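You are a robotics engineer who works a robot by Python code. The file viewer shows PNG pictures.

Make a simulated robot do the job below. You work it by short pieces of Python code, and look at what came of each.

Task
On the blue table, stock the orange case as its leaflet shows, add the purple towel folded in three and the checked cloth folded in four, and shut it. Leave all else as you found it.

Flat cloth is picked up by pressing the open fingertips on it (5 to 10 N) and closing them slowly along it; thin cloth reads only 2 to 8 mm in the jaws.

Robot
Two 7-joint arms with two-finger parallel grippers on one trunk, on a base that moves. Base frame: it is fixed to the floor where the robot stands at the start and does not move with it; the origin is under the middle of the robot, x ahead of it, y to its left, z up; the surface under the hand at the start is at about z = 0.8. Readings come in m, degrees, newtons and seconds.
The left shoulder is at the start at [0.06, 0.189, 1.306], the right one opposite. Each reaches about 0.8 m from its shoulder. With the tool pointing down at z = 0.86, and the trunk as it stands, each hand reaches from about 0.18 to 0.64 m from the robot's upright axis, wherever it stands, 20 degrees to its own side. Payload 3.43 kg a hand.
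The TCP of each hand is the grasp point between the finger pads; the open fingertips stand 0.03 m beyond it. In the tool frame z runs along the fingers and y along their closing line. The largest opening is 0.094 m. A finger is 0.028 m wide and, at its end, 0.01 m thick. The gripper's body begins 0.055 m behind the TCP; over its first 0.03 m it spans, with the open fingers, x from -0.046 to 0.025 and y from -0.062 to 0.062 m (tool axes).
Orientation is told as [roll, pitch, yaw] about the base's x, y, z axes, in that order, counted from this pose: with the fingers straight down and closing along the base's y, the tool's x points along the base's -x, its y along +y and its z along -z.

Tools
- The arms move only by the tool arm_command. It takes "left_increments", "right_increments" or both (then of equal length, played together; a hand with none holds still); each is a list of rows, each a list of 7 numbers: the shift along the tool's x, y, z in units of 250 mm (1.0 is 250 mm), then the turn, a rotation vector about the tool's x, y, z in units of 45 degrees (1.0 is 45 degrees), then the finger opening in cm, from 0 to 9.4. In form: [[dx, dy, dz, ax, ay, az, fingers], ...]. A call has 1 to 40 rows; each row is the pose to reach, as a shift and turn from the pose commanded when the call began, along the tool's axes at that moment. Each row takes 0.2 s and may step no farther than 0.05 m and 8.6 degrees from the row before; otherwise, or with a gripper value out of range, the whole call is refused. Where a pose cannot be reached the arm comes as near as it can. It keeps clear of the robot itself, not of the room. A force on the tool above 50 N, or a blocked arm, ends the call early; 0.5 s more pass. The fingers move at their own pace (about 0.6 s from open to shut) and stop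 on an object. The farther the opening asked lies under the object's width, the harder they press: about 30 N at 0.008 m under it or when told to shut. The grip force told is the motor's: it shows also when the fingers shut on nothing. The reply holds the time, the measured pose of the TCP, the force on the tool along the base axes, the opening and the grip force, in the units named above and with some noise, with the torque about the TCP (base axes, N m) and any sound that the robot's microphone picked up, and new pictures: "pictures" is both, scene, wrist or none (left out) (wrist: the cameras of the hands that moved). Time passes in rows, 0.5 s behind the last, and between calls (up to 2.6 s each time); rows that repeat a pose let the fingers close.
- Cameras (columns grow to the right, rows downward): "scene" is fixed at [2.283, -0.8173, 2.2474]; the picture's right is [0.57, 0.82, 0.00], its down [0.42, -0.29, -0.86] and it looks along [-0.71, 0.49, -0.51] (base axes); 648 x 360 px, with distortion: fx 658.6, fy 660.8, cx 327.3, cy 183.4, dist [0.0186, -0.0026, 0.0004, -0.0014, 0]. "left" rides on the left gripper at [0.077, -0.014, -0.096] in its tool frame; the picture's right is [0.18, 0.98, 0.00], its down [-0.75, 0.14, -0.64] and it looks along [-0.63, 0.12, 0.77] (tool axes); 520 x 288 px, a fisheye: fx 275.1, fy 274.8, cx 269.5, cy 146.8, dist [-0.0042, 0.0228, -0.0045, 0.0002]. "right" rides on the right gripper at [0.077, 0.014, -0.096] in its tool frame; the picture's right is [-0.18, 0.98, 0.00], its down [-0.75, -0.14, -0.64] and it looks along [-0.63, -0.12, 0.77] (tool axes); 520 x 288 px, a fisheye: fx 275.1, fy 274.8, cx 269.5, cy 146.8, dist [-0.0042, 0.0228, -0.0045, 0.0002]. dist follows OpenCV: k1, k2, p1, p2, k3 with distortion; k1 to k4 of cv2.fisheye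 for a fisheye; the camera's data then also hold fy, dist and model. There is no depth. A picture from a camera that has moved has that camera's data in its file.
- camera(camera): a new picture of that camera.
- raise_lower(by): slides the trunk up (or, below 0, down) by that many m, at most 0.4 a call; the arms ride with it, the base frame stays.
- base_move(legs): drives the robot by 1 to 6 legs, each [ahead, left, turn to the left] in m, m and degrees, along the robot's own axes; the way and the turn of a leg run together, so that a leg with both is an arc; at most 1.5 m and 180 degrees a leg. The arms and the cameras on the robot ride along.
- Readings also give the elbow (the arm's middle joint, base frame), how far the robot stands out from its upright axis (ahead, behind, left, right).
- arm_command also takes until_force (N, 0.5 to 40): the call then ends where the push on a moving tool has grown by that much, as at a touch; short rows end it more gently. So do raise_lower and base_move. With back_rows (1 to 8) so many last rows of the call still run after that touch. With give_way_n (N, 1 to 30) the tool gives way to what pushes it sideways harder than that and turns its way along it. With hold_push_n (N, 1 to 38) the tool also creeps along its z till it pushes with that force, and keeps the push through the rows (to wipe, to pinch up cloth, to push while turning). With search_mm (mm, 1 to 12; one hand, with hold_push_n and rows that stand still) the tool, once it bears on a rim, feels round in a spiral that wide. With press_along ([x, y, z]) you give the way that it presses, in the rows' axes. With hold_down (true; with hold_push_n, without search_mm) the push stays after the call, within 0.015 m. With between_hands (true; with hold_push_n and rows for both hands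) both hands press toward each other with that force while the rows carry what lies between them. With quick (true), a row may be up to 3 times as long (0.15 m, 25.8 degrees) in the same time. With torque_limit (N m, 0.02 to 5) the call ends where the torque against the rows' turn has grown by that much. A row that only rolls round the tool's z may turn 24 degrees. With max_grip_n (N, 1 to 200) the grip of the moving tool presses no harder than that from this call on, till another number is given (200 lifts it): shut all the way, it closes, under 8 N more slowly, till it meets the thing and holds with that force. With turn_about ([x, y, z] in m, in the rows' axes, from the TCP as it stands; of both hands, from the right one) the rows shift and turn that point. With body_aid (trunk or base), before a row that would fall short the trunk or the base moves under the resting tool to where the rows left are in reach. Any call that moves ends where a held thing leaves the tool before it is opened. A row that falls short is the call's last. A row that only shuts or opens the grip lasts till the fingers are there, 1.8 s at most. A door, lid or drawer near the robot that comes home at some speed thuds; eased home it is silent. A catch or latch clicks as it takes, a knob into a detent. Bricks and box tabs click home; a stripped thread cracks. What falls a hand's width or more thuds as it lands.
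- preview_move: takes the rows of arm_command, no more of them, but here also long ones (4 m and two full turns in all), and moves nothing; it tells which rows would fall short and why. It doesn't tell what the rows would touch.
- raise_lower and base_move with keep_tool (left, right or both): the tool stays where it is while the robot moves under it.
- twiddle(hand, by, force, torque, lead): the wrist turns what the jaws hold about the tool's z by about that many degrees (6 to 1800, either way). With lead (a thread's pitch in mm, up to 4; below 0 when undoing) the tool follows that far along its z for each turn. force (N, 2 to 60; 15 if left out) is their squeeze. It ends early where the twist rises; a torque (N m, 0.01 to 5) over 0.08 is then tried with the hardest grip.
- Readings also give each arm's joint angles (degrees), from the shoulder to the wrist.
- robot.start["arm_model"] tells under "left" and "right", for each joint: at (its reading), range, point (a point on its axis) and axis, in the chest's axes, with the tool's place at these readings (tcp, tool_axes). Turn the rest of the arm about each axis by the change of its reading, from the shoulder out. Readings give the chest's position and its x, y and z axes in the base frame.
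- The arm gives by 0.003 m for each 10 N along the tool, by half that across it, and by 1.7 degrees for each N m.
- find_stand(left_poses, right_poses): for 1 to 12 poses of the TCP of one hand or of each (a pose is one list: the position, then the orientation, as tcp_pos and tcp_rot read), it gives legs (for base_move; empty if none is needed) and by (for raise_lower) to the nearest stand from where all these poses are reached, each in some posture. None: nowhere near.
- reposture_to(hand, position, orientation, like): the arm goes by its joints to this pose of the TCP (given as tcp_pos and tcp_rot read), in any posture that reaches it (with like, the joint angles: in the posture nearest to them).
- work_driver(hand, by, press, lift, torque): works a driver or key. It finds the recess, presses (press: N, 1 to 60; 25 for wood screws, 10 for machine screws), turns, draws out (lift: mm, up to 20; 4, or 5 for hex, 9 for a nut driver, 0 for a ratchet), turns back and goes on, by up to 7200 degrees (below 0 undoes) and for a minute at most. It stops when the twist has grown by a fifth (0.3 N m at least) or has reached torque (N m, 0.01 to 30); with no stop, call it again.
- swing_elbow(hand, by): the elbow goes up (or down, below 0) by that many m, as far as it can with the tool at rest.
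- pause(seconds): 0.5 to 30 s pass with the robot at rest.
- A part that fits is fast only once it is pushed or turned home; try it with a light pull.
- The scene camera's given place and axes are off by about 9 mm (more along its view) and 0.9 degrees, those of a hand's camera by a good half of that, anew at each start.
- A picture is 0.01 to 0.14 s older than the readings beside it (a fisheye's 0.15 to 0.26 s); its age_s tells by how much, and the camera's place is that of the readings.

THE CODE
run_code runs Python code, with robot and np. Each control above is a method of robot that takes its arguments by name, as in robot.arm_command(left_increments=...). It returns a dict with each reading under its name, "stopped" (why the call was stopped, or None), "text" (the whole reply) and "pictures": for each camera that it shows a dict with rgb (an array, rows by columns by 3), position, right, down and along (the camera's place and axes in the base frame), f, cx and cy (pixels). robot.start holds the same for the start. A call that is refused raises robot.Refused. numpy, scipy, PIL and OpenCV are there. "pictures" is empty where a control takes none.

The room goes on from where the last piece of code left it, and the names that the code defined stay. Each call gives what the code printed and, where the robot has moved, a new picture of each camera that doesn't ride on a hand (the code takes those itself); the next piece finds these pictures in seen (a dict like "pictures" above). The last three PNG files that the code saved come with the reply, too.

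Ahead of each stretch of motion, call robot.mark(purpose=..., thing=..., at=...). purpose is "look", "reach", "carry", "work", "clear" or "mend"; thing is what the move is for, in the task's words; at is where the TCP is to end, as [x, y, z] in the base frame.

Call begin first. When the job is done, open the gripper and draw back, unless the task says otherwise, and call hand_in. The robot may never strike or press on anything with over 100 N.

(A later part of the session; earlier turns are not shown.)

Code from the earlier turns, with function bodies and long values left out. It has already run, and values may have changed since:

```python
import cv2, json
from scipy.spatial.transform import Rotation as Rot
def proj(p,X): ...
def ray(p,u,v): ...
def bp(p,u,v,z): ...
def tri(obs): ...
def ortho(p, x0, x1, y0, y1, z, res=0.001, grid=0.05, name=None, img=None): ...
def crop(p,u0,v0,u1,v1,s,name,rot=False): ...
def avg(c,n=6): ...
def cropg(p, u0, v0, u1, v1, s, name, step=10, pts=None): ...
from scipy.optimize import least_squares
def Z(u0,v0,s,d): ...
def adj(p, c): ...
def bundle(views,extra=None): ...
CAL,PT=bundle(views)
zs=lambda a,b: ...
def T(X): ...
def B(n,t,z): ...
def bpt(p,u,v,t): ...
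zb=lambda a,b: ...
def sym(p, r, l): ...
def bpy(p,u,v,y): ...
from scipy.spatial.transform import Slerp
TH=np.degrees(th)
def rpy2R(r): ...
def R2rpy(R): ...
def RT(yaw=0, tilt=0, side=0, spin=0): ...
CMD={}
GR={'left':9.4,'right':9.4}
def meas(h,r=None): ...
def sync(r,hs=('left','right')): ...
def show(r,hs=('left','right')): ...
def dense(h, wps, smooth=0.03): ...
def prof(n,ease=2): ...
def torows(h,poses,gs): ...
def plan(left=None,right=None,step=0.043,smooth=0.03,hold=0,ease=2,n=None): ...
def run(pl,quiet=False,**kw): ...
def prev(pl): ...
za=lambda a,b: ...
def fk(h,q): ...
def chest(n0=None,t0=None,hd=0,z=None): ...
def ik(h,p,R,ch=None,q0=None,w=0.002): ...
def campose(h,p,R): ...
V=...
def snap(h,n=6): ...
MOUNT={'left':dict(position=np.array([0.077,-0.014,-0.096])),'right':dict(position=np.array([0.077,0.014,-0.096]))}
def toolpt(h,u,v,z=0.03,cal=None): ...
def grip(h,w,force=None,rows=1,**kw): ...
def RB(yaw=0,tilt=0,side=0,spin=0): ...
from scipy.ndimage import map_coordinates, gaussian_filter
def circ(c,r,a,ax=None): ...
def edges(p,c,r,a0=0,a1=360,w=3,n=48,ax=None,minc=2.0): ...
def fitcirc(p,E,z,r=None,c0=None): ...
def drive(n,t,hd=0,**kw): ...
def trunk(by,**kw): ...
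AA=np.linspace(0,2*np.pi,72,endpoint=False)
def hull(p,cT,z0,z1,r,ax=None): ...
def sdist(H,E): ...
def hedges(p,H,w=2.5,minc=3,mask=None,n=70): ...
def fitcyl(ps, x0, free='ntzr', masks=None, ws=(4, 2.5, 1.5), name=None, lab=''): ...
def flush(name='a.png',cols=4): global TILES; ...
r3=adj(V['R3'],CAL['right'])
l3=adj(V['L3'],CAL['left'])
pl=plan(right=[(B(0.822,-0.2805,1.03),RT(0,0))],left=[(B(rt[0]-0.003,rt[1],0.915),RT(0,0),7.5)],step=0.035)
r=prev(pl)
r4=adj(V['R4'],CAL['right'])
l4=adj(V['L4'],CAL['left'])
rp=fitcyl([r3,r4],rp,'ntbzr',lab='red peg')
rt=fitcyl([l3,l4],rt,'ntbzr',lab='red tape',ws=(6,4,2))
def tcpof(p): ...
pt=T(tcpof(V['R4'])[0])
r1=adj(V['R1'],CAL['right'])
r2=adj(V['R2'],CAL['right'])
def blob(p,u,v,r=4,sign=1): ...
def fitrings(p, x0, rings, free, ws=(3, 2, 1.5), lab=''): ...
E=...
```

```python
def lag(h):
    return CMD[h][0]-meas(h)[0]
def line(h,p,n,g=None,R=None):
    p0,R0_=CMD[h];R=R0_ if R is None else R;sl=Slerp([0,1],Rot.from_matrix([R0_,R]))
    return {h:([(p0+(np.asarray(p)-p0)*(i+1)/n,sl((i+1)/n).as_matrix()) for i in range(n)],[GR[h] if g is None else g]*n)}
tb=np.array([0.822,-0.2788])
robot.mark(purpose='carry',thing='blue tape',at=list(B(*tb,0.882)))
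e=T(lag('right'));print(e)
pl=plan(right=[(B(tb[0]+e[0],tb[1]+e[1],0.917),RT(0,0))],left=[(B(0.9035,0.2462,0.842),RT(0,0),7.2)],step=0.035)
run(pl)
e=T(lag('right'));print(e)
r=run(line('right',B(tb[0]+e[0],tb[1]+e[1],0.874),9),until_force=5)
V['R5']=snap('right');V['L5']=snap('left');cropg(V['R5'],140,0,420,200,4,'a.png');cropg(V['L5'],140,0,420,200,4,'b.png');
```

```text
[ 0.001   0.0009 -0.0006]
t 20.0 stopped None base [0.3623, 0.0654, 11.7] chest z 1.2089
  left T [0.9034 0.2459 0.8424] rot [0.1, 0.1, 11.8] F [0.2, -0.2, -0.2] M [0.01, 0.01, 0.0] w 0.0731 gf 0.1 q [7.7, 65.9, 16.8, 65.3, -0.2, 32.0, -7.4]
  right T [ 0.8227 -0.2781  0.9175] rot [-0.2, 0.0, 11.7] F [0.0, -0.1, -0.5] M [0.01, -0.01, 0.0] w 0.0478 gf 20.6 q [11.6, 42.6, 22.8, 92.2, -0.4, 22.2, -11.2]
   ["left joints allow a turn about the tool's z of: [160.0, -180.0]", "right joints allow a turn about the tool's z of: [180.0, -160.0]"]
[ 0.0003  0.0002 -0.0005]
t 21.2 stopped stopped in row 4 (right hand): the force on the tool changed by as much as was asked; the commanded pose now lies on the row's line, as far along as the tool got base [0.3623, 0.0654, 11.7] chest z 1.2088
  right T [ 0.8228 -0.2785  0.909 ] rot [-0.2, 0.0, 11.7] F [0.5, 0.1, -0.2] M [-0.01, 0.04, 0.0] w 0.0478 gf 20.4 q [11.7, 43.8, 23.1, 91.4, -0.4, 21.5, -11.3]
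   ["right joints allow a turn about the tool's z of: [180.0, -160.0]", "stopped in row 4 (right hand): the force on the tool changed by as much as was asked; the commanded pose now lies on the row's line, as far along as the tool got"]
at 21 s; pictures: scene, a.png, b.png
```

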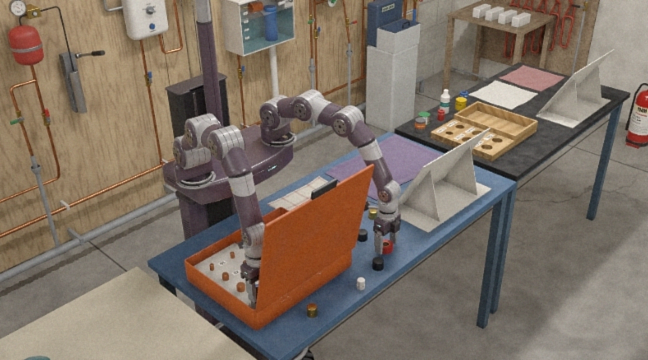

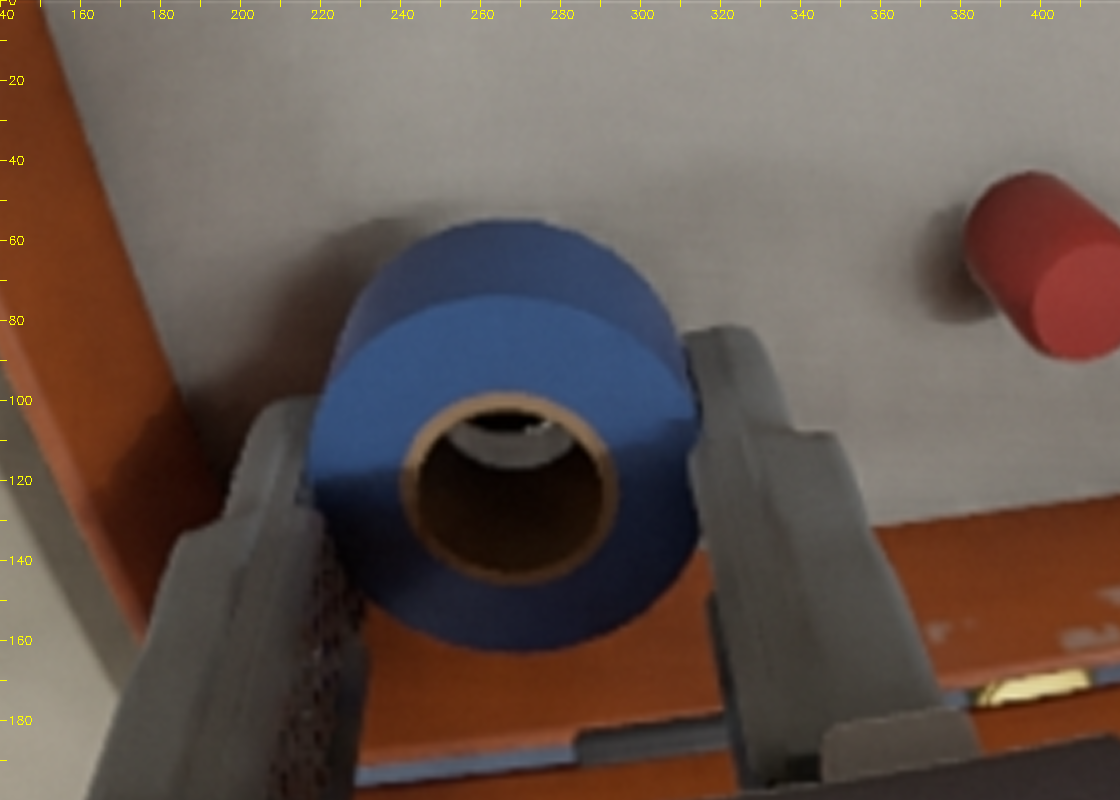

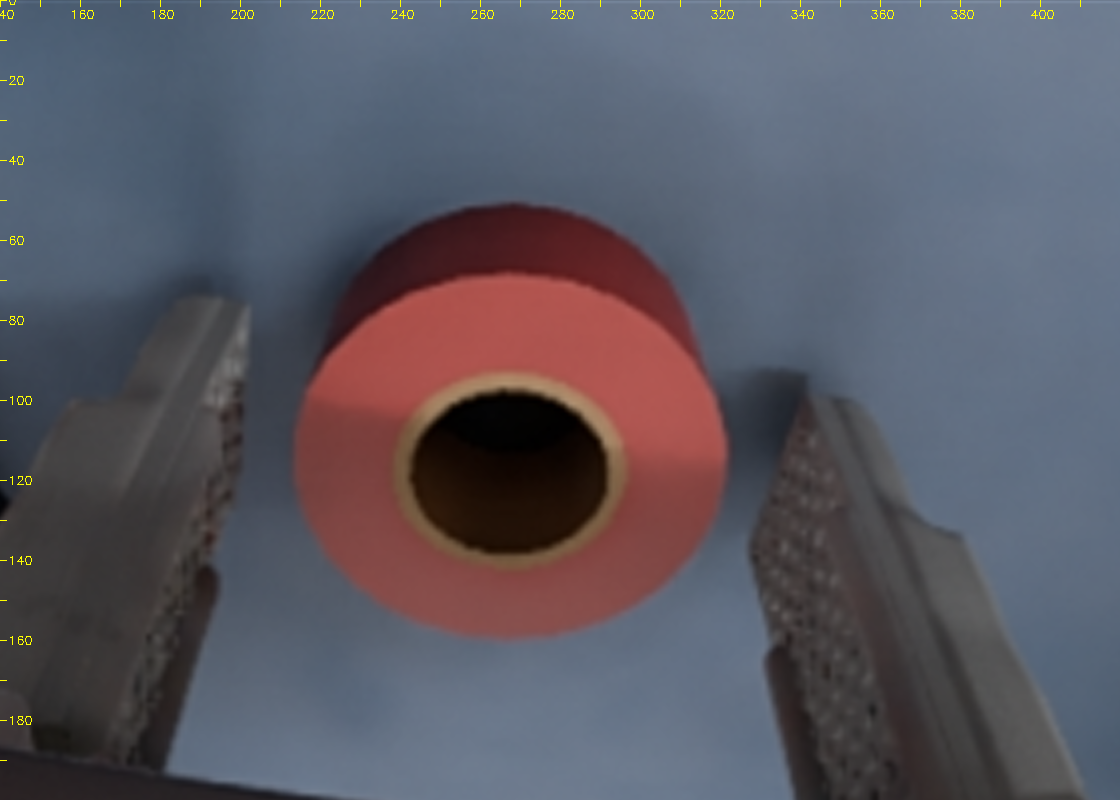

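```python
r5=adj(V['R5'],CAL['right']);l5=adj(V['L5'],CAL['left'])
rp=fitcyl([r4,r5],rp,'ntbzr',lab='red peg 45',ws=(8,5,3,2))
print(fitcyl([r4],rp,'nt')-fitcyl([r5],rp,'nt'))
bpg=fitcyl([r4],[0.8224,-0.2805,*rp[2:]],'nt',lab='blue peg',masks=[lambda u,v:v<50])
pt=T(tcpof(V['R5'])[0]);print(pt)
for dz in [0.034,0.036,0.038]:
    z=pt[2]-dz
    a=T(bp(r5,140+510/4,467/4,z))
    for gap in [0,0.001,0.002]:
        b=T(bp(r5,140+507/4,432/4,z-gap));print(dz,gap,'bore far',a[:2],'peg far',b[:2],(b-a)[:2])
rt=fitcyl([l4,l5],[0.9036,0.246,0.803,0.826,0.027],'ntbzr',lab='red tape',ws=(6,4,2))
flush();cropg(V['R5'],235,90,300,130,20,'b.png',step=5);
```

```text
red peg 45 [ 0.8226 -0.1927  0.8409  0.8649  0.0115] dia 0.0229 med 0.21 [70, 70]
 [ 0.8229 -0.1929  0.8409  0.8649  0.0115] dia 0.0229 med 0.21 [70]
 [ 0.8224 -0.1926  0.8409  0.8649  0.0115] dia 0.0229 med 0.19 [67]
[ 0.0004 -0.0002  0.      0.      0.    ]
blue peg [ 0.8229 -0.2806  0.8409  0.8649  0.0115] dia 0.0229 med 0.28 [69]
[ 0.823  -0.2789  0.909 ]
0.034 0 bore far [ 0.8328 -0.2824] peg far [ 0.8269 -0.2817] [-0.0059  0.0007]
0.034 0.001 bore far [ 0.8328 -0.2824] peg far [ 0.8275 -0.2818] [-0.0053  0.0006]
0.034 0.002 bore far [ 0.8328 -0.2824] peg far [ 0.8281 -0.2819] [-0.0047  0.0004]
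0.036 0 bore far [ 0.8341 -0.2826] peg far [ 0.8281 -0.2819] [-0.006   0.0007]
0.036 0.001 bore far [ 0.8341 -0.2826] peg far [ 0.8288 -0.282 ] [-0.0054  0.0006]
0.036 0.002 bore far [ 0.8341 -0.2826] peg far [ 0.8294 -0.2822] [-0.0048  0.0004]
0.038 0 bore far [ 0.8355 -0.2829] peg far [ 0.8294 -0.2822] [-0.0061  0.0007]
0.038 0.001 bore far [ 0.8355 -0.2829] peg far [ 0.83   -0.2823] [-0.0055  0.0006]
0.038 0.002 bore far [ 0.8355 -0.2829] peg far [ 0.8306 -0.2824] [-0.0048  0.0005]
red tape [0.9038 0.2459 0.7992 0.8242 0.0274] dia 0.0548 med 0.25 [65, 68]
at 21 s; pictures: a.png, b.png
```

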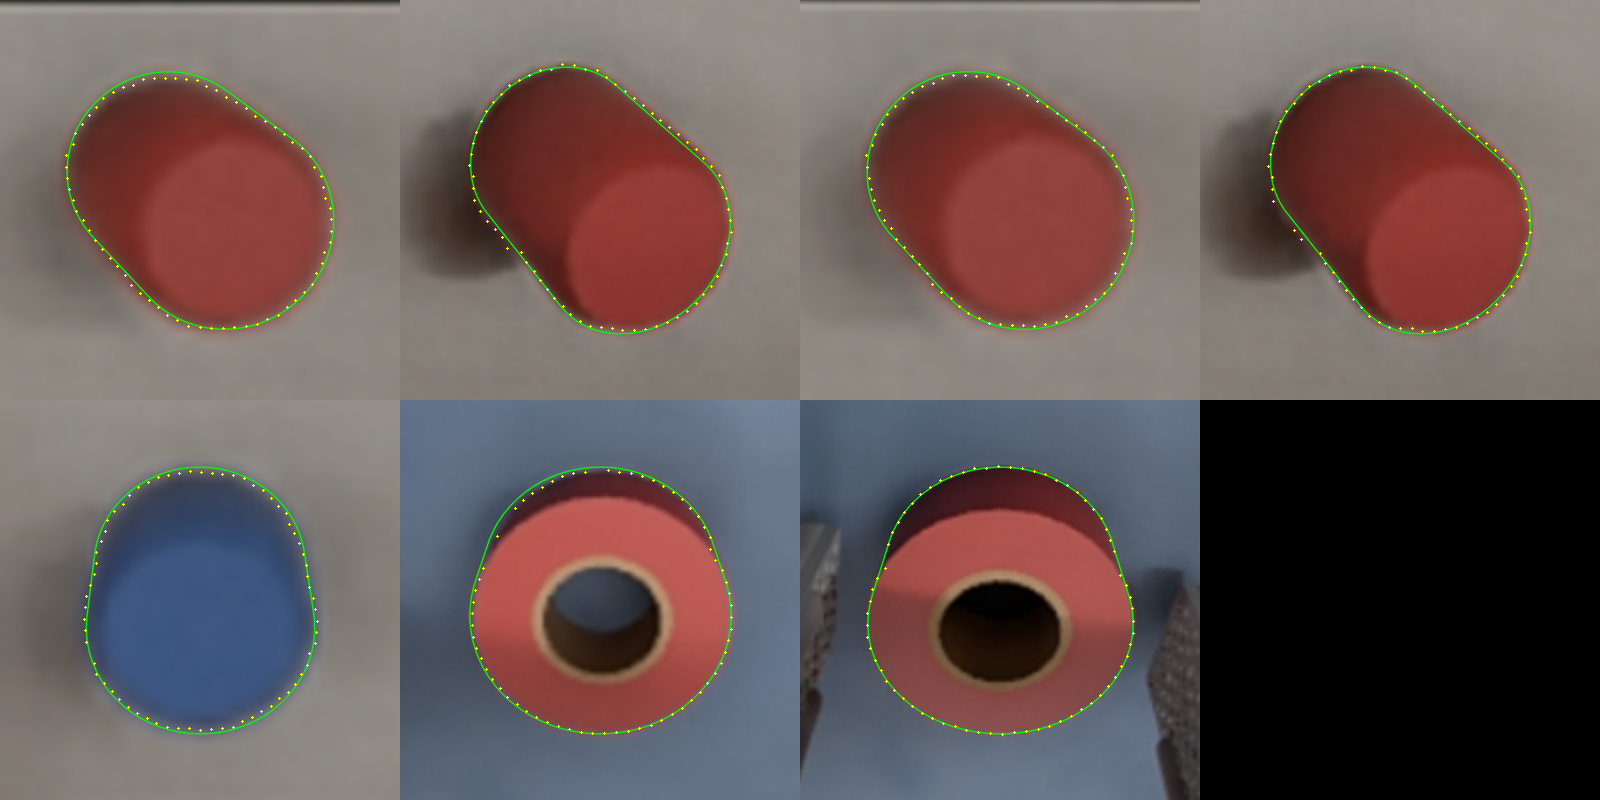

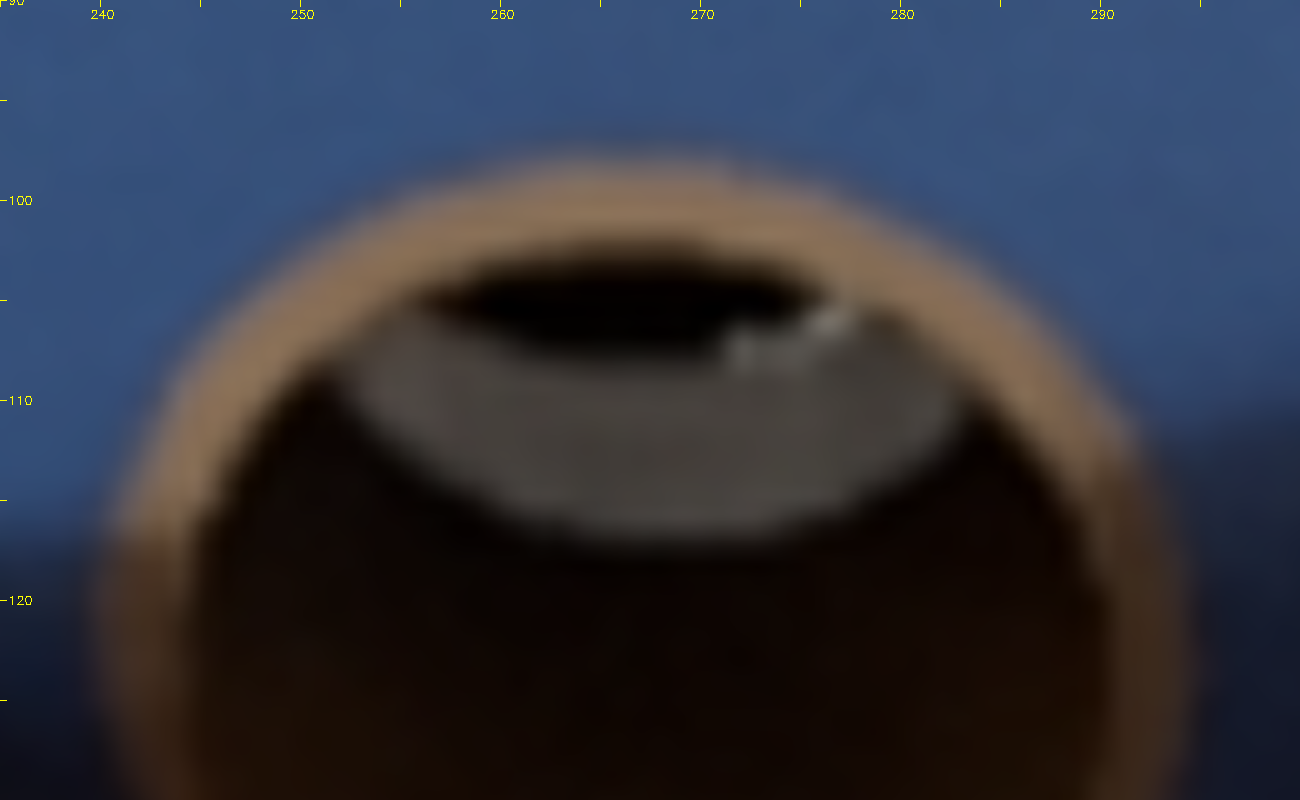

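```python
def seq(h,pts,g=None):
    R=CMD[h][1];return {h:([(np.asarray(p,float),R) for p in pts],[GR[h] if g is None else g]*len(pts))}
c=T(CMD['right'][0])+[-0.0033,-0.0002,0];print(c)
robot.mark(purpose='work',thing='blue tape',at=list(B(c[0],c[1],0.882)))
r=run(seq('right',[B(c[0],c[1],z) for z in [0.909,0.907]+list(np.arange(0.903,0.874,-0.0045))]),until_force=6)
V['R6']=snap('right');cropg(V['R6'],140,0,420,200,4,'a.png');
```

```text
[ 0.8195 -0.2787  0.909 ]
t 22.6 stopped stopped in row 4 (right hand): the force on the tool changed by as much as was asked; the commanded pose now lies on the row's line, as far along as the tool got base [0.3623, 0.0654, 11.7] chest z 1.2089
  right T [ 0.8189 -0.2789  0.9062] rot [-0.2, 0.0, 11.7] F [0.6, 0.1, 0.0] M [0.0, 0.03, -0.01] w 0.0507 gf 28.6 q [11.8, 43.7, 23.6, 91.9, -0.5, 20.5, -11.4]
   ["right joints allow a turn about the tool's z of: [180.0, -160.0]", "stopped in row 4 (right hand): the force on the tool changed by as much as was asked; the commanded pose now lies on the row's line, as far along as the tool got"]
at 23 s; pictures: scene, a.png
```

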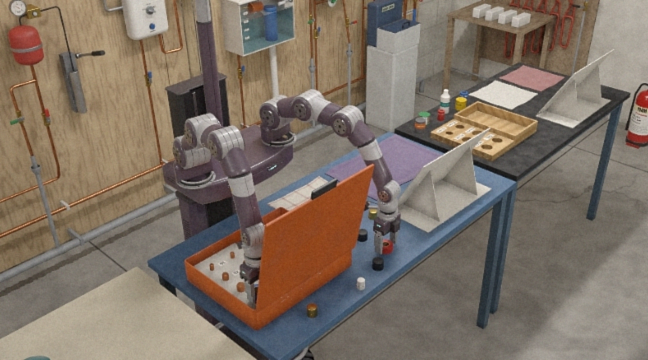

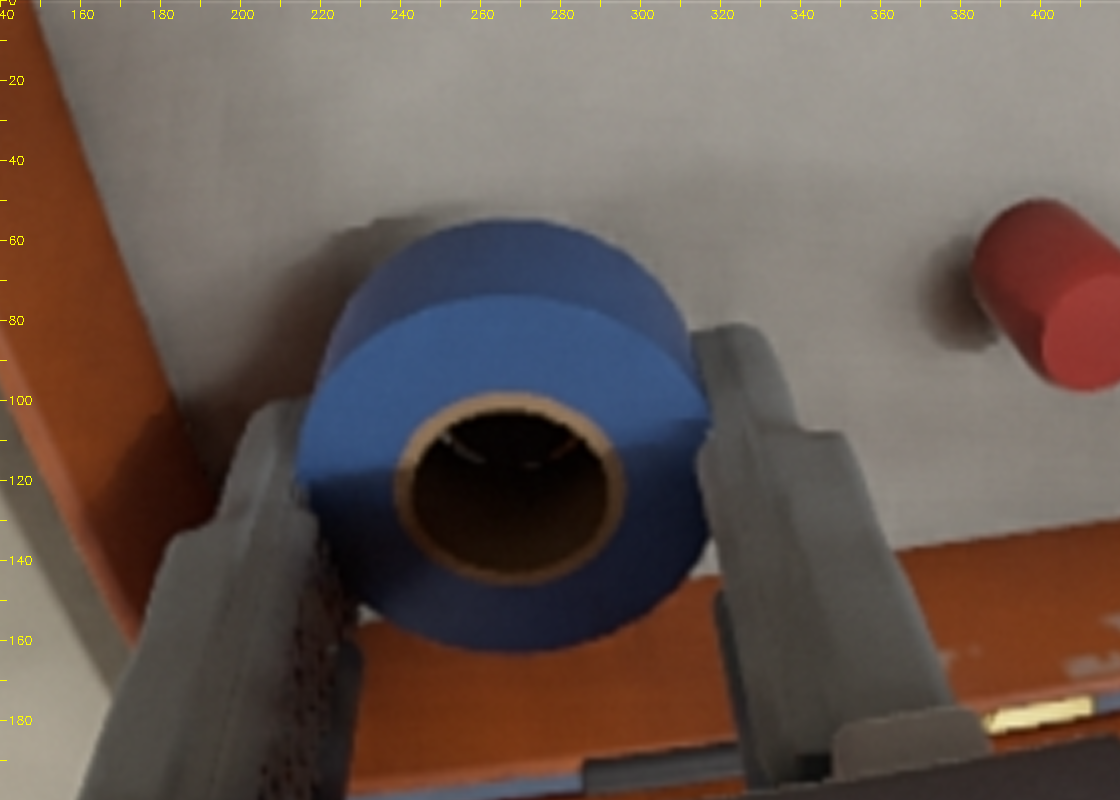

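```python
c=T(CMD['right'][0])+[0.0004,0,0];print(c)
r=run(seq('right',[B(c[0],c[1],z) for z in [c[2]]*3+list(np.arange(c[2]-0.003,0.874,-0.004))]),until_force=6,max_grip_n=7)
V['R6']=snap('right');cropg(V['R6'],140,0,420,200,4,'a.png');
```

```text
[ 0.8193 -0.2789  0.9062]
t 25.2 stopped stopped in row 11 (right hand): the force on the tool changed by as much as was asked; the commanded pose now lies on the row's line, as far along as the tool got base [0.3623, 0.0654, 11.7] chest z 1.2089
  right T [ 0.819  -0.2785  0.883 ] rot [-0.2, 0.1, 11.8] F [1.8, 0.1, -0.3] M [-0.03, 0.02, 0.01] w 0.052 gf 6.0 q [11.8, 47.3, 24.4, 89.5, -0.5, 18.7, -11.4]
   ["right joints allow a turn about the tool's z of: [180.0, -160.0]", "stopped in row 11 (right hand): the force on the tool changed by as much as was asked; the commanded pose now lies on the row's line, as far along as the tool got"]
at 25 s; pictures: scene, a.png
```

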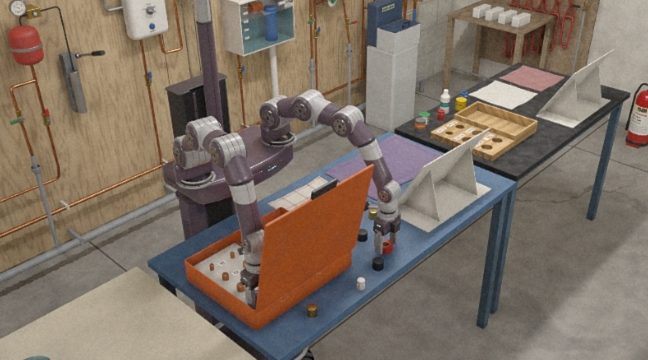

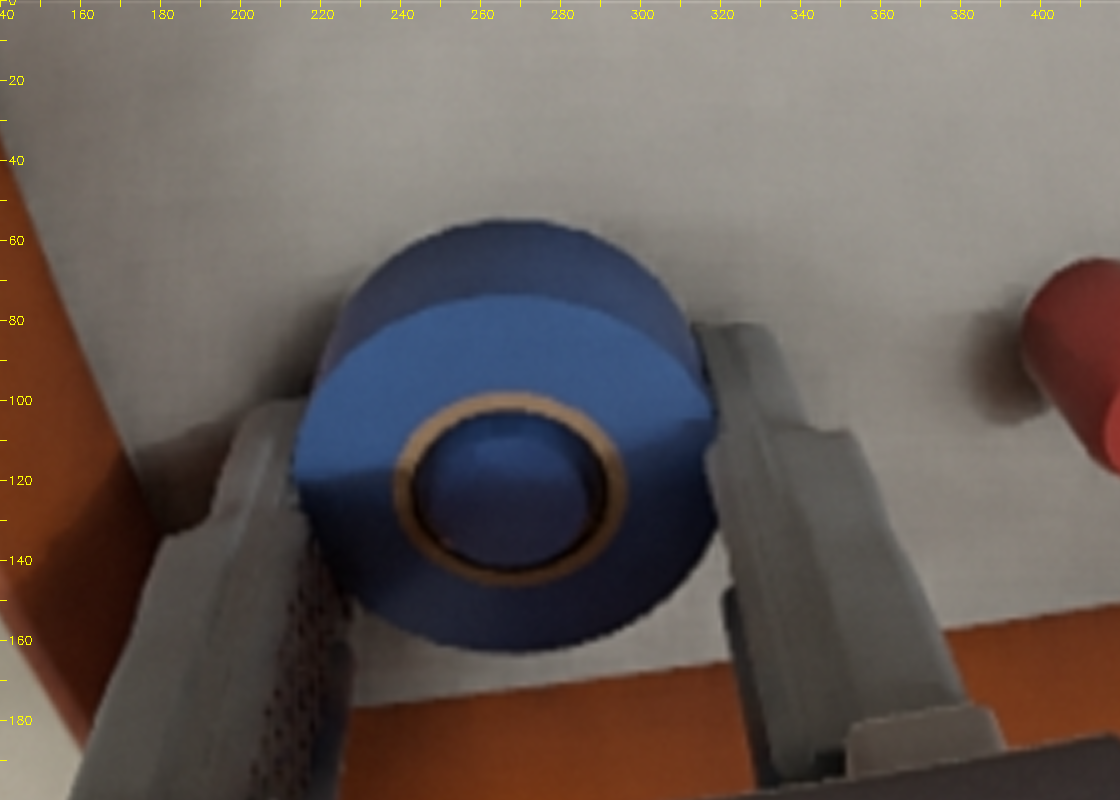

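```python
robot.mark(purpose='reach',thing='red tape',at=list(CMD['left'][0]))
r=run({'right':([CMD['right']],[6.3]),'left':([CMD['left']],[0])},max_grip_n=7)
V['L6']=snap('left')
assert 0.045<r['left_grip_width']<0.057
robot.mark(purpose='carry',thing='red tape',at=list(B(0.8226,-0.1927,1.02)))
c=T(CMD['right'][0]);cl=T(CMD['left'][0])
pl=plan(right=[(B(c[0],c[1],0.96),None),(B(0.70,-0.30,1.06),RT(0,0),6.3)],left=[(B(cl[0],cl[1],0.90),None),(B(0.80,0.20,0.99),None),(B(0.79,0.06,1.01),None)],smooth=0.04)
r=prev(pl);assert 'every row' in r['text']
run(pl)
V['R7']=snap('right');V['L7']=snap('left')
cropg(V['R7'],0,0,520,288,3,'a.png');cropg(V['L7'],0,0,520,288,3,'b.png');
```

```text
t 27.0 stopped None base [0.3623, 0.0654, 11.7] chest z 1.2089
  right T [ 0.8193 -0.2784  0.8831] rot [-0.2, 0.1, 11.8] F [-0.1, -0.3, 0.2] M [0.05, -0.02, 0.0] w 0.0629 gf 0.0 q [11.7, 47.4, 24.3, 89.4, -0.6, 18.9, -11.3]
  left T [0.9036 0.2456 0.8428] rot [0.1, 0.4, 11.8] F [0.0, -0.4, -0.4] M [0.02, 0.01, -0.01] w 0.0512 gf 5.4 q [7.6, 66.1, 16.6, 65.1, -0.3, 32.6, -7.2]
   ["left joints allow a turn about the tool's z of: [160.0, -180.0]", "right joints allow a turn about the tool's z of: [180.0, -160.0]"]
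11 rows: every row is in reach
t 29.8 stopped None base [0.3623, 0.0654, 11.7] chest z 1.2089
  left T [0.7903 0.0587 1.0107] rot [0.0, 0.2, 11.8] F [0.1, -0.1, -0.5] M [0.01, 0.01, -0.01] w 0.051 gf 5.6 q [-18.5, 26.1, 23.1, 99.5, 0.1, 31.4, 18.6]
  right T [ 0.6998 -0.3006  1.0597] rot [0.2, -0.1, 11.4] F [-0.5, 0.0, -0.2] M [0.0, -0.08, -0.01] w 0.0629 gf 0.0 q [21.0, 7.5, 22.6, 121.3, 0.5, 28.4, -21.1]
   ["left joints allow a turn about the tool's z of: [190.0, -150.0]", "right joints allow a turn about the tool's z of: [190.0, -150.0]"]
at 30 s; pictures: scene, a.png, b.png
```

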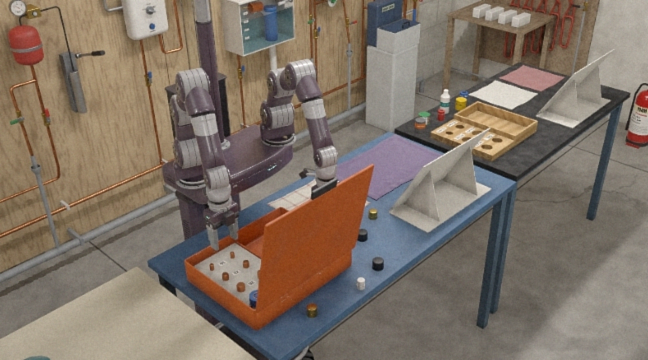

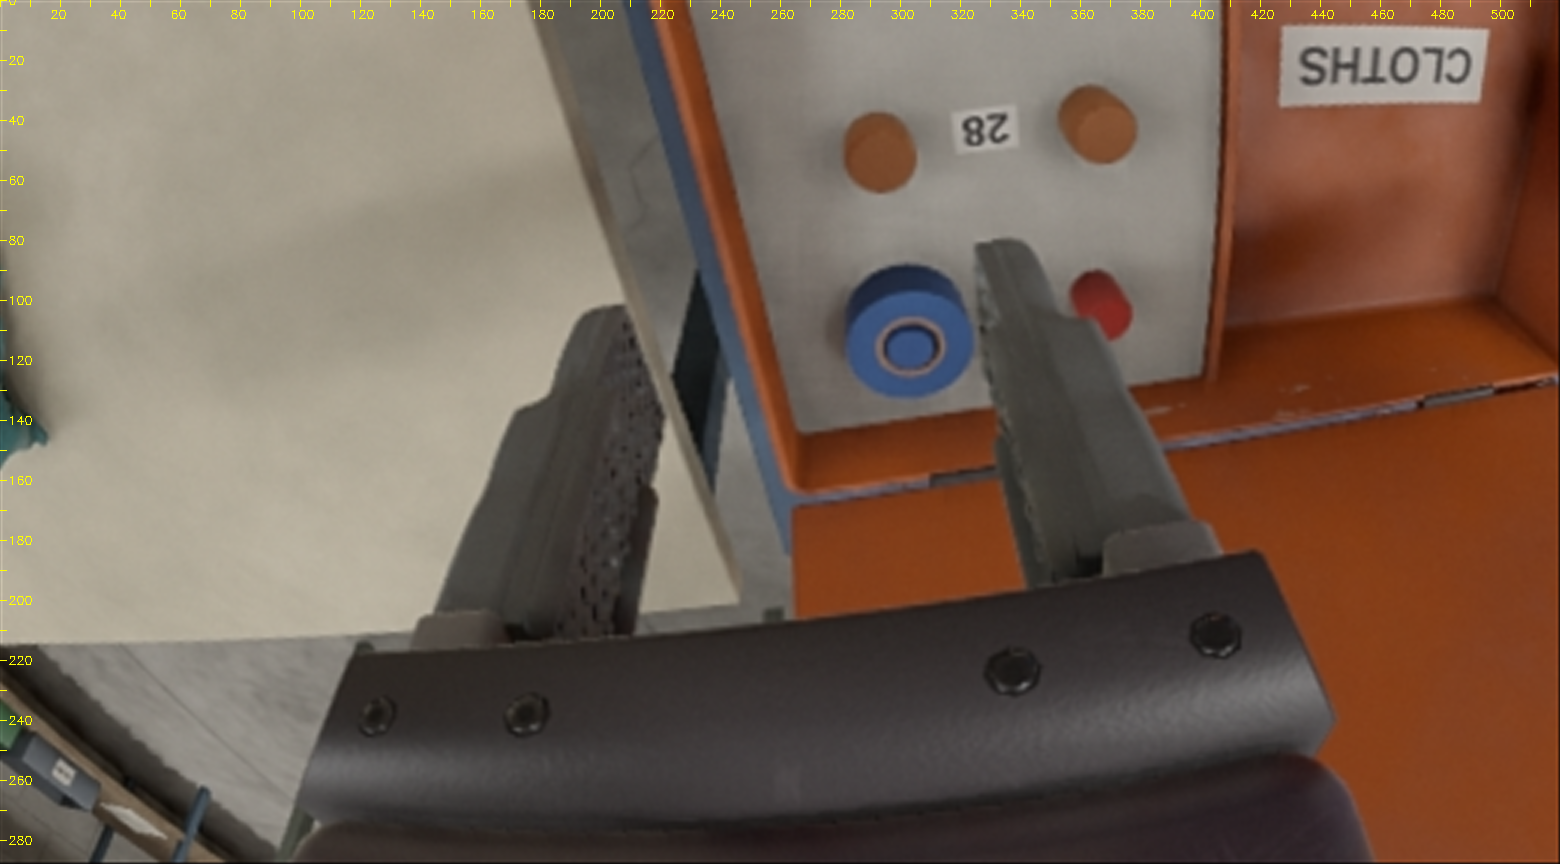

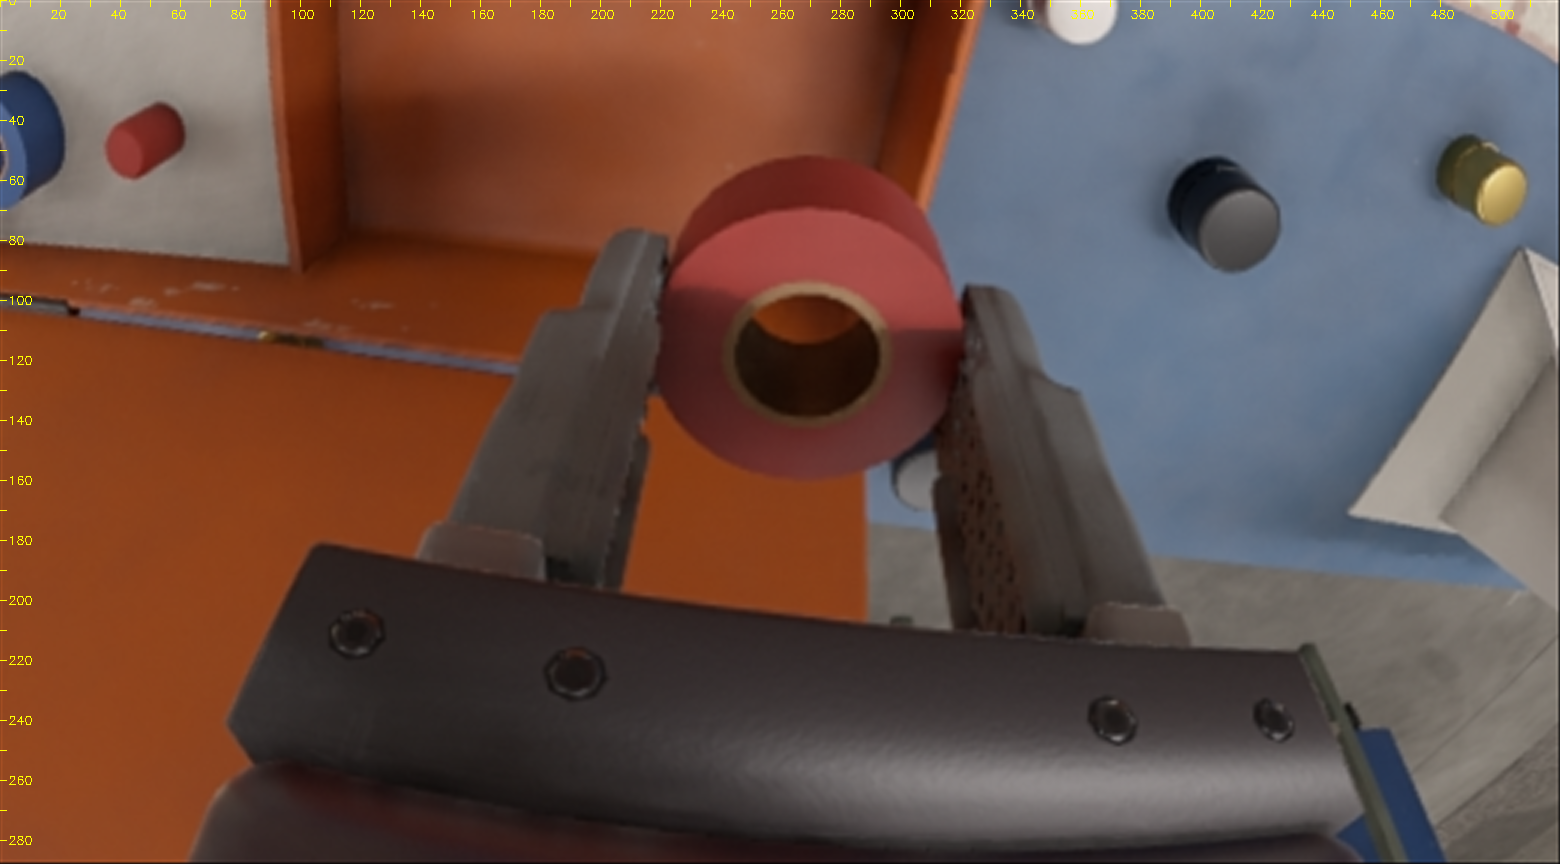

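```python
robot.mark(purpose='carry',thing='red tape',at=list(B(0.8226,-0.1927,1.015)))
pl=plan(left=[(B(0.8226,-0.1927,1.015),RT(0,0))],right=[(B(0.62,-0.48,1.08),RT(-20,0))])
r=prev(pl);assert 'every row' in r['text']
run(pl)
V['L8']=snap('left');l7=adj(V['L7'],CAL['left']);l8=adj(V['L8'],CAL['left']);r7=adj(V['R7'],CAL['right'])
cropg(V['L8'],0,0,520,288,3,'b.png')
rpL=fitcyl([l7,l8],[0.8226,-0.1927,0.842,0.865,0.011],'ntbzr',lab='red peg 78',ws=(8,5,3,2))
fitcyl([l8],[0.8226,-0.1927,0.842,0.865,0.011],'nt',lab='red peg 8',ws=(8,5,3,2))
fitcyl([l7],[0.8226,-0.1927,0.842,0.865,0.011],'nt',lab='red peg 7',ws=(8,5,3,2))
pt=T(tcpof(V['L8'])[0]);print(pt)
for dz in [0.016,0.018,0.02]:
    c=T(bp(l8,807/3,354/3,pt[2]-dz))
    x,E=fitrings(l8,[c[0],c[1],pt[2]-dz-0.024,pt[2]-dz,0.027,0.0124],[(3,4,-55,55),(3,4,130,230),(2,4,130,230),(3,5,-120,120),(2,5,-40,40)],[0,1,2,4,5],lab=f'{dz}')
    print('   offset',x[:2]-pt[:2],'bottom below tcp',pt[2]-x[2])
flush()
```

```text
8 rows: left hand would fall short: row 7, 8 (row 7: joint 6 at its end (1 is at the shoulder); short by 0.005 m and 0.0 degrees; the last pose is in reach with the trunk moved by 0.05 m; with body_aid the robot looks for a place from which the rows are in reach)
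Traceback (most recent call last):
  File "code25", line 4, in <module>
    r=prev(pl);assert 'every row' in r['text']
                      ^^^^^^^^^^^^^^^^^^^^^^^^
AssertionError
at 30 s; pictures: scene
```

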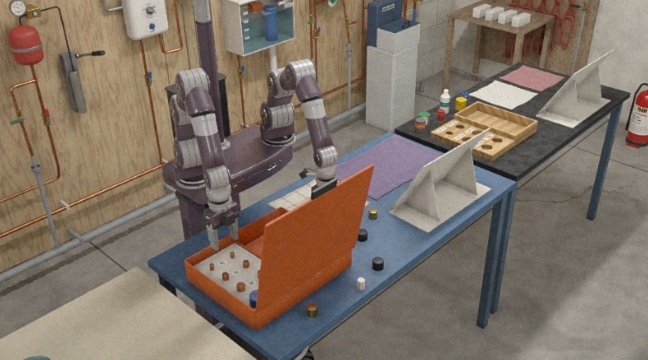

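```python
for nm,n,t in [('red',.8226,-.1927),('28L',.742,-.1927),('28R',.742,-.28),('22R',.662,-.28),('22L',.662,-.1927),('15L',.59,-.1927),('15R',.59,-.28)]:
    az=np.degrees(np.arctan2(t-0.18,n-0.428))
    print(nm,round(az),[ (z,round(ik('left',B(n,t,z),RT(0,0))[1],1),round(ik('left',B(n,t,z),RT(az,12))[1],1)) for z in [0.885,0.92,0.96,1.0,1.03]])
for p in [(0.8226,-0.14,1.0),(0.8226,-0.16,0.99),(0.8226,-0.13,0.97)]:
    print(p,ik('left',B(*p),RT(0,0))[:2],proj(campose('left',B(*p),RT(0,0)),[B(.8226,-.1927,.865),B(.8226,-.1927,.842)]))
```

```text
red -43 [(0.885, np.float64(0.0), np.float64(0.0)), (0.92, np.float64(0.0), np.float64(0.0)), (0.96, np.float64(0.0), np.float64(0.0)), (1.0, np.float64(3.7), np.float64(0.0)), (1.03, np.float64(9.3), np.float64(0.0))]
28L -50 [(0.885, np.float64(0.0), np.float64(0.0)), (0.92, np.float64(0.0), np.float64(0.0)), (0.96, np.float64(0.0), np.float64(0.0)), (1.0, np.float64(0.0), np.float64(0.0)), (1.03, np.float64(0.0), np.float64(0.0))]
28R -56 [(0.885, np.float64(0.0), np.float64(0.0)), (0.92, np.float64(0.2), np.float64(0.0)), (0.96, np.float64(3.9), np.float64(0.0)), (1.0, np.float64(9.5), np.float64(0.0)), (1.03, np.float64(14.8), np.float64(0.0))]
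22R -63 [(0.885, np.float64(0.0), np.float64(0.0)), (0.92, np.float64(0.0), np.float64(0.0)), (0.96, np.float64(0.0), np.float64(0.0)), (1.0, np.float64(0.0), np.float64(0.0)), (1.03, np.float64(0.0), np.float64(0.0))]
22L -58 [(0.885, np.float64(0.0), np.float64(0.0)), (0.92, np.float64(0.0), np.float64(0.0)), (0.96, np.float64(0.0), np.float64(0.0)), (1.0, np.float64(0.0), np.float64(0.0)), (1.03, np.float64(0.0), np.float64(0.0))]
15L -67 [(0.885, np.float64(0.0), np.float64(0.0)), (0.92, np.float64(0.0), np.float64(0.0)), (0.96, np.float64(0.0), np.float64(0.0)), (1.0, np.float64(0.0), np.float64(0.0)), (1.03, np.float64(0.0), np.float64(0.0))]
15R -71 [(0.885, np.float64(0.0), np.float64(0.0)), (0.92, np.float64(0.0), np.float64(0.0)), (0.96, np.float64(0.0), np.float64(0.0)), (1.0, np.float64(0.0), np.float64(0.0)), (1.03, np.float64(0.0), np.float64(0.0))]
(0.8226, -0.14, 1.0) (array([-38.9857,  51.1743,  10.5519,  68.4702,   0.012 ,  49.7424,  38.9137]), np.float64(0.00014207204839862344)) [[209.8684  35.2744]
 [214.5947  28.3197]]
(0.8226, -0.16, 0.99) (array([-40.695 ,  55.3509,   8.9725,  64.2817,   0.0096,  51.3333,  40.6247]), np.float64(0.000168966988699895)) [[231.0153  41.7559]
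 [234.2087  34.0388]]
(0.8226, -0.13, 0.97) (array([-38.0995,  52.9774,  12.1825,  69.3047,   0.0143,  45.4744,  38.0255]), np.float64(0.00013112665669317273)) [[189.9969  45.0567]
 [196.8594  36.3305]]
at 30 s; pictures: none, as the robot has not moved
```

```python
robot.mark(purpose='carry',thing='red tape',at=list(B(0.8226,-0.1927,0.885)))
pl=plan(left=[(B(0.8226,-0.15,0.98),RT(0,0))],right=[(B(0.62,-0.48,1.08),RT(-20,0))])
r=prev(pl);assert 'every row' in r['text']
run(pl)
V['L8']=snap('left');l7=adj(V['L7'],CAL['left']);l8=adj(V['L8'],CAL['left']);r7=adj(V['R7'],CAL['right'])
cropg(V['L8'],0,0,520,288,3,'b.png')
rpL=fitcyl([l7,l8],[0.8226,-0.1927,0.842,0.865,0.011],'ntbzr',lab='red peg 78',ws=(8,5,3,2))
fitcyl([l8],[0.8226,-0.1927,0.842,0.865,0.011],'nt',lab='red peg 8',ws=(8,5,3,2))
fitcyl([l7],[0.8226,-0.1927,0.842,0.865,0.011],'nt',lab='red peg 7',ws=(8,5,3,2))
pt=T(tcpof(V['L8'])[0]);print(pt)
for dz in [0.016,0.018,0.02]:
    c=T(bp(l8,807/3,354/3,pt[2]-dz))
    x,E=fitrings(l8,[c[0],c[1],pt[2]-dz-0.024,pt[2]-dz,0.027,0.0124],[(3,4,-55,55),(3,4,130,230),(2,4,130,230),(3,5,-120,120),(2,5,-40,40)],[0,1,2,4,5],lab=f'{dz}')
    print('   offset',x[:2]-pt[:2],'bottom below tcp',pt[2]-x[2])
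flush()
```

```text
7 rows: every row is in reach
t 32.3 stopped None base [0.3623, 0.0653, 11.7] chest z 1.2089
  left T [ 0.8237 -0.1517  0.9799] rot [0.0, 0.1, 11.9] F [0.4, 0.2, -0.6] M [-0.03, 0.04, -0.02] w 0.051 gf 5.1 q [-39.9, 54.3, 11.3, 64.9, 0.1, 49.3, 40.0]
  right T [ 0.6197 -0.48    1.0779] rot [0.2, -0.3, -8.6] F [-0.4, 0.0, -0.2] M [-0.01, -0.06, 0.0] w 0.0629 gf 0.1 q [56.0, 13.1, 18.9, 111.2, 0.6, 36.6, -36.2]
   ["left joints allow a turn about the tool's z of: [210.0, -130.0]", "right joints allow a turn about the tool's z of: [200.0, -130.0]"]
red peg 78 [ 0.8195 -0.1914  0.8434  0.8672  0.0114] dia 0.0229 med 0.25 [70, 58]
red peg 8 [ 0.819  -0.1917  0.842   0.865   0.011 ] dia 0.0220 med 0.50 [70]
red peg 7 [ 0.8202 -0.1922  0.842   0.865   0.011 ] dia 0.0220 med 0.35 [68]
[ 0.8237 -0.1517  0.9801]
0.016 [ 0.8221 -0.1513  0.9409  0.9641  0.0267  0.0121] med 0.12 [23, 24, 23, 24, 24]
   offset [-0.0016  0.0003] bottom below tcp 0.03922685906664036
0.018 [ 0.8234 -0.1511  0.9385  0.9621  0.0271  0.0123] med 0.116 [23, 24, 23, 24, 24]
   offset [-0.0003  0.0006] bottom below tcp 0.041624290575157596
0.02 [ 0.8248 -0.1508  0.9361  0.9601  0.0276  0.0125] med 0.114 [23, 24, 23, 24, 24]
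   offset [0.0011 0.0008] bottom below tcp 0.04402669513860624
at 32 s; pictures: scene, b.png, a.png
```

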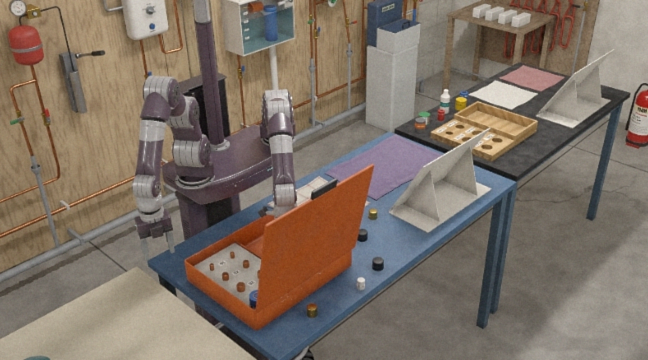

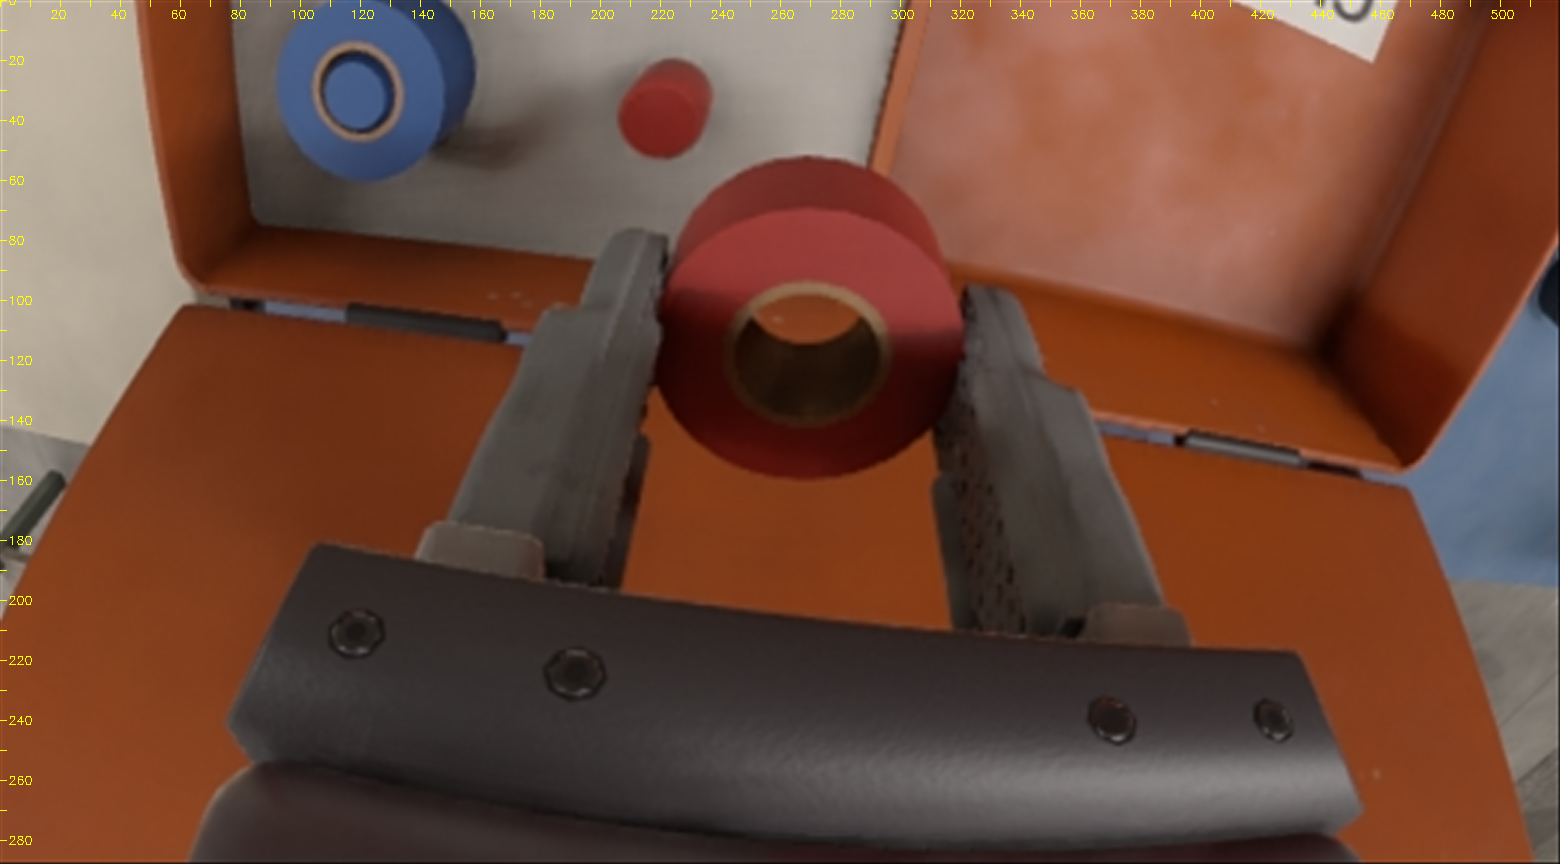

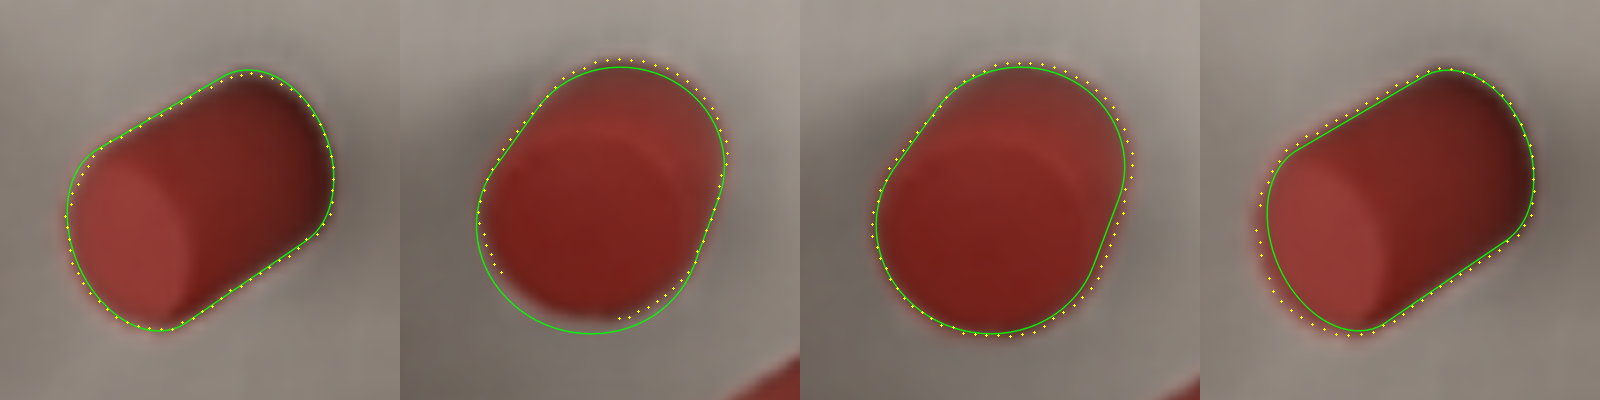

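```python
CH=[0.0]
def hull(p,cT,z0,z1,r,ax=None):
    c=B(cT[0],cT[1],z0);ch=CH[0];up=np.array([0,0,1.]) if ax is None else ax
    uv=[proj(p,circ(c,r,AA,ax)),proj(p,circ(c+up*(z1-z0),r-ch,AA,ax))]
    if ch: uv.append(proj(p,circ(c+up*(z1-z0-ch),r,AA,ax)))
    uv=np.concatenate(uv)
    i=cv2.convexHull(uv.astype(np.float32),returnPoints=False)[:,0]
    return uv[i]
CH[0]=0.0015
x=fitcyl([l8],[0.8192,-0.1917,0.842,0.866,0.0116],'ntr',lab='red peg 8');fitcyl([l7],[0.8192,-0.1917,0.842,0.866,0.0116],'ntr',lab='red peg 7')
fitcyl([r4,r5],rp,'ntbzr',lab='red peg 45');TILES=[]
tb=x[:2]-[0.0003,0.0007];print(tb)
pl=plan(left=[(B(tb[0],tb[1],0.945),RT(0,0)),(B(tb[0],tb[1],0.917),RT(0,0))],step=0.03,smooth=0.015)
run(pl)
V['L9']=snap('left');cropg(V['L9'],60,0,420,200,4,'a.png');
l9=adj(V['L9'],CAL['left']);CH[0]=0
bt=fitcyl([l8],[0.8195,-0.279,0.842,0.866,0.0273],'nt',lab='blue tape 8');fitcyl([l9],bt,'nt',lab='blue tape 9',masks=[lambda u,v:v<100 and u<150]);flush('b.png')
```

```text
red peg 8 [ 0.819  -0.1914  0.842   0.866   0.0115] dia 0.0229 med 0.10 [70]
red peg 7 [ 0.8204 -0.193   0.842   0.866   0.0116] dia 0.0232 med 0.17 [68]
red peg 45 [ 0.8225 -0.1928  0.841   0.8665  0.0115] dia 0.0229 med 0.21 [70, 69]
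[ 0.8187 -0.1921]
t 34.1 stopped None base [0.3623, 0.0654, 11.7] chest z 1.2089
  left T [ 0.8201 -0.1929  0.9165] rot [0.0, 0.1, 11.9] F [0.2, -0.2, -0.6] M [0.02, 0.03, 0.0] w 0.051 gf 5.3 q [-43.4, 68.5, 8.6, 52.5, 0.1, 50.2, 43.5]
   ["left joints allow a turn about the tool's z of: [210.0, -120.0]"]
blue tape 8 [ 0.8189 -0.2801  0.842   0.866   0.0273] dia 0.0546 med 0.18 [53]
blue tape 9 [ 0.8186 -0.2791  0.842   0.866   0.0273] dia 0.0546 med 0.21 [31]
at 34 s; pictures: scene, a.png, b.png
```

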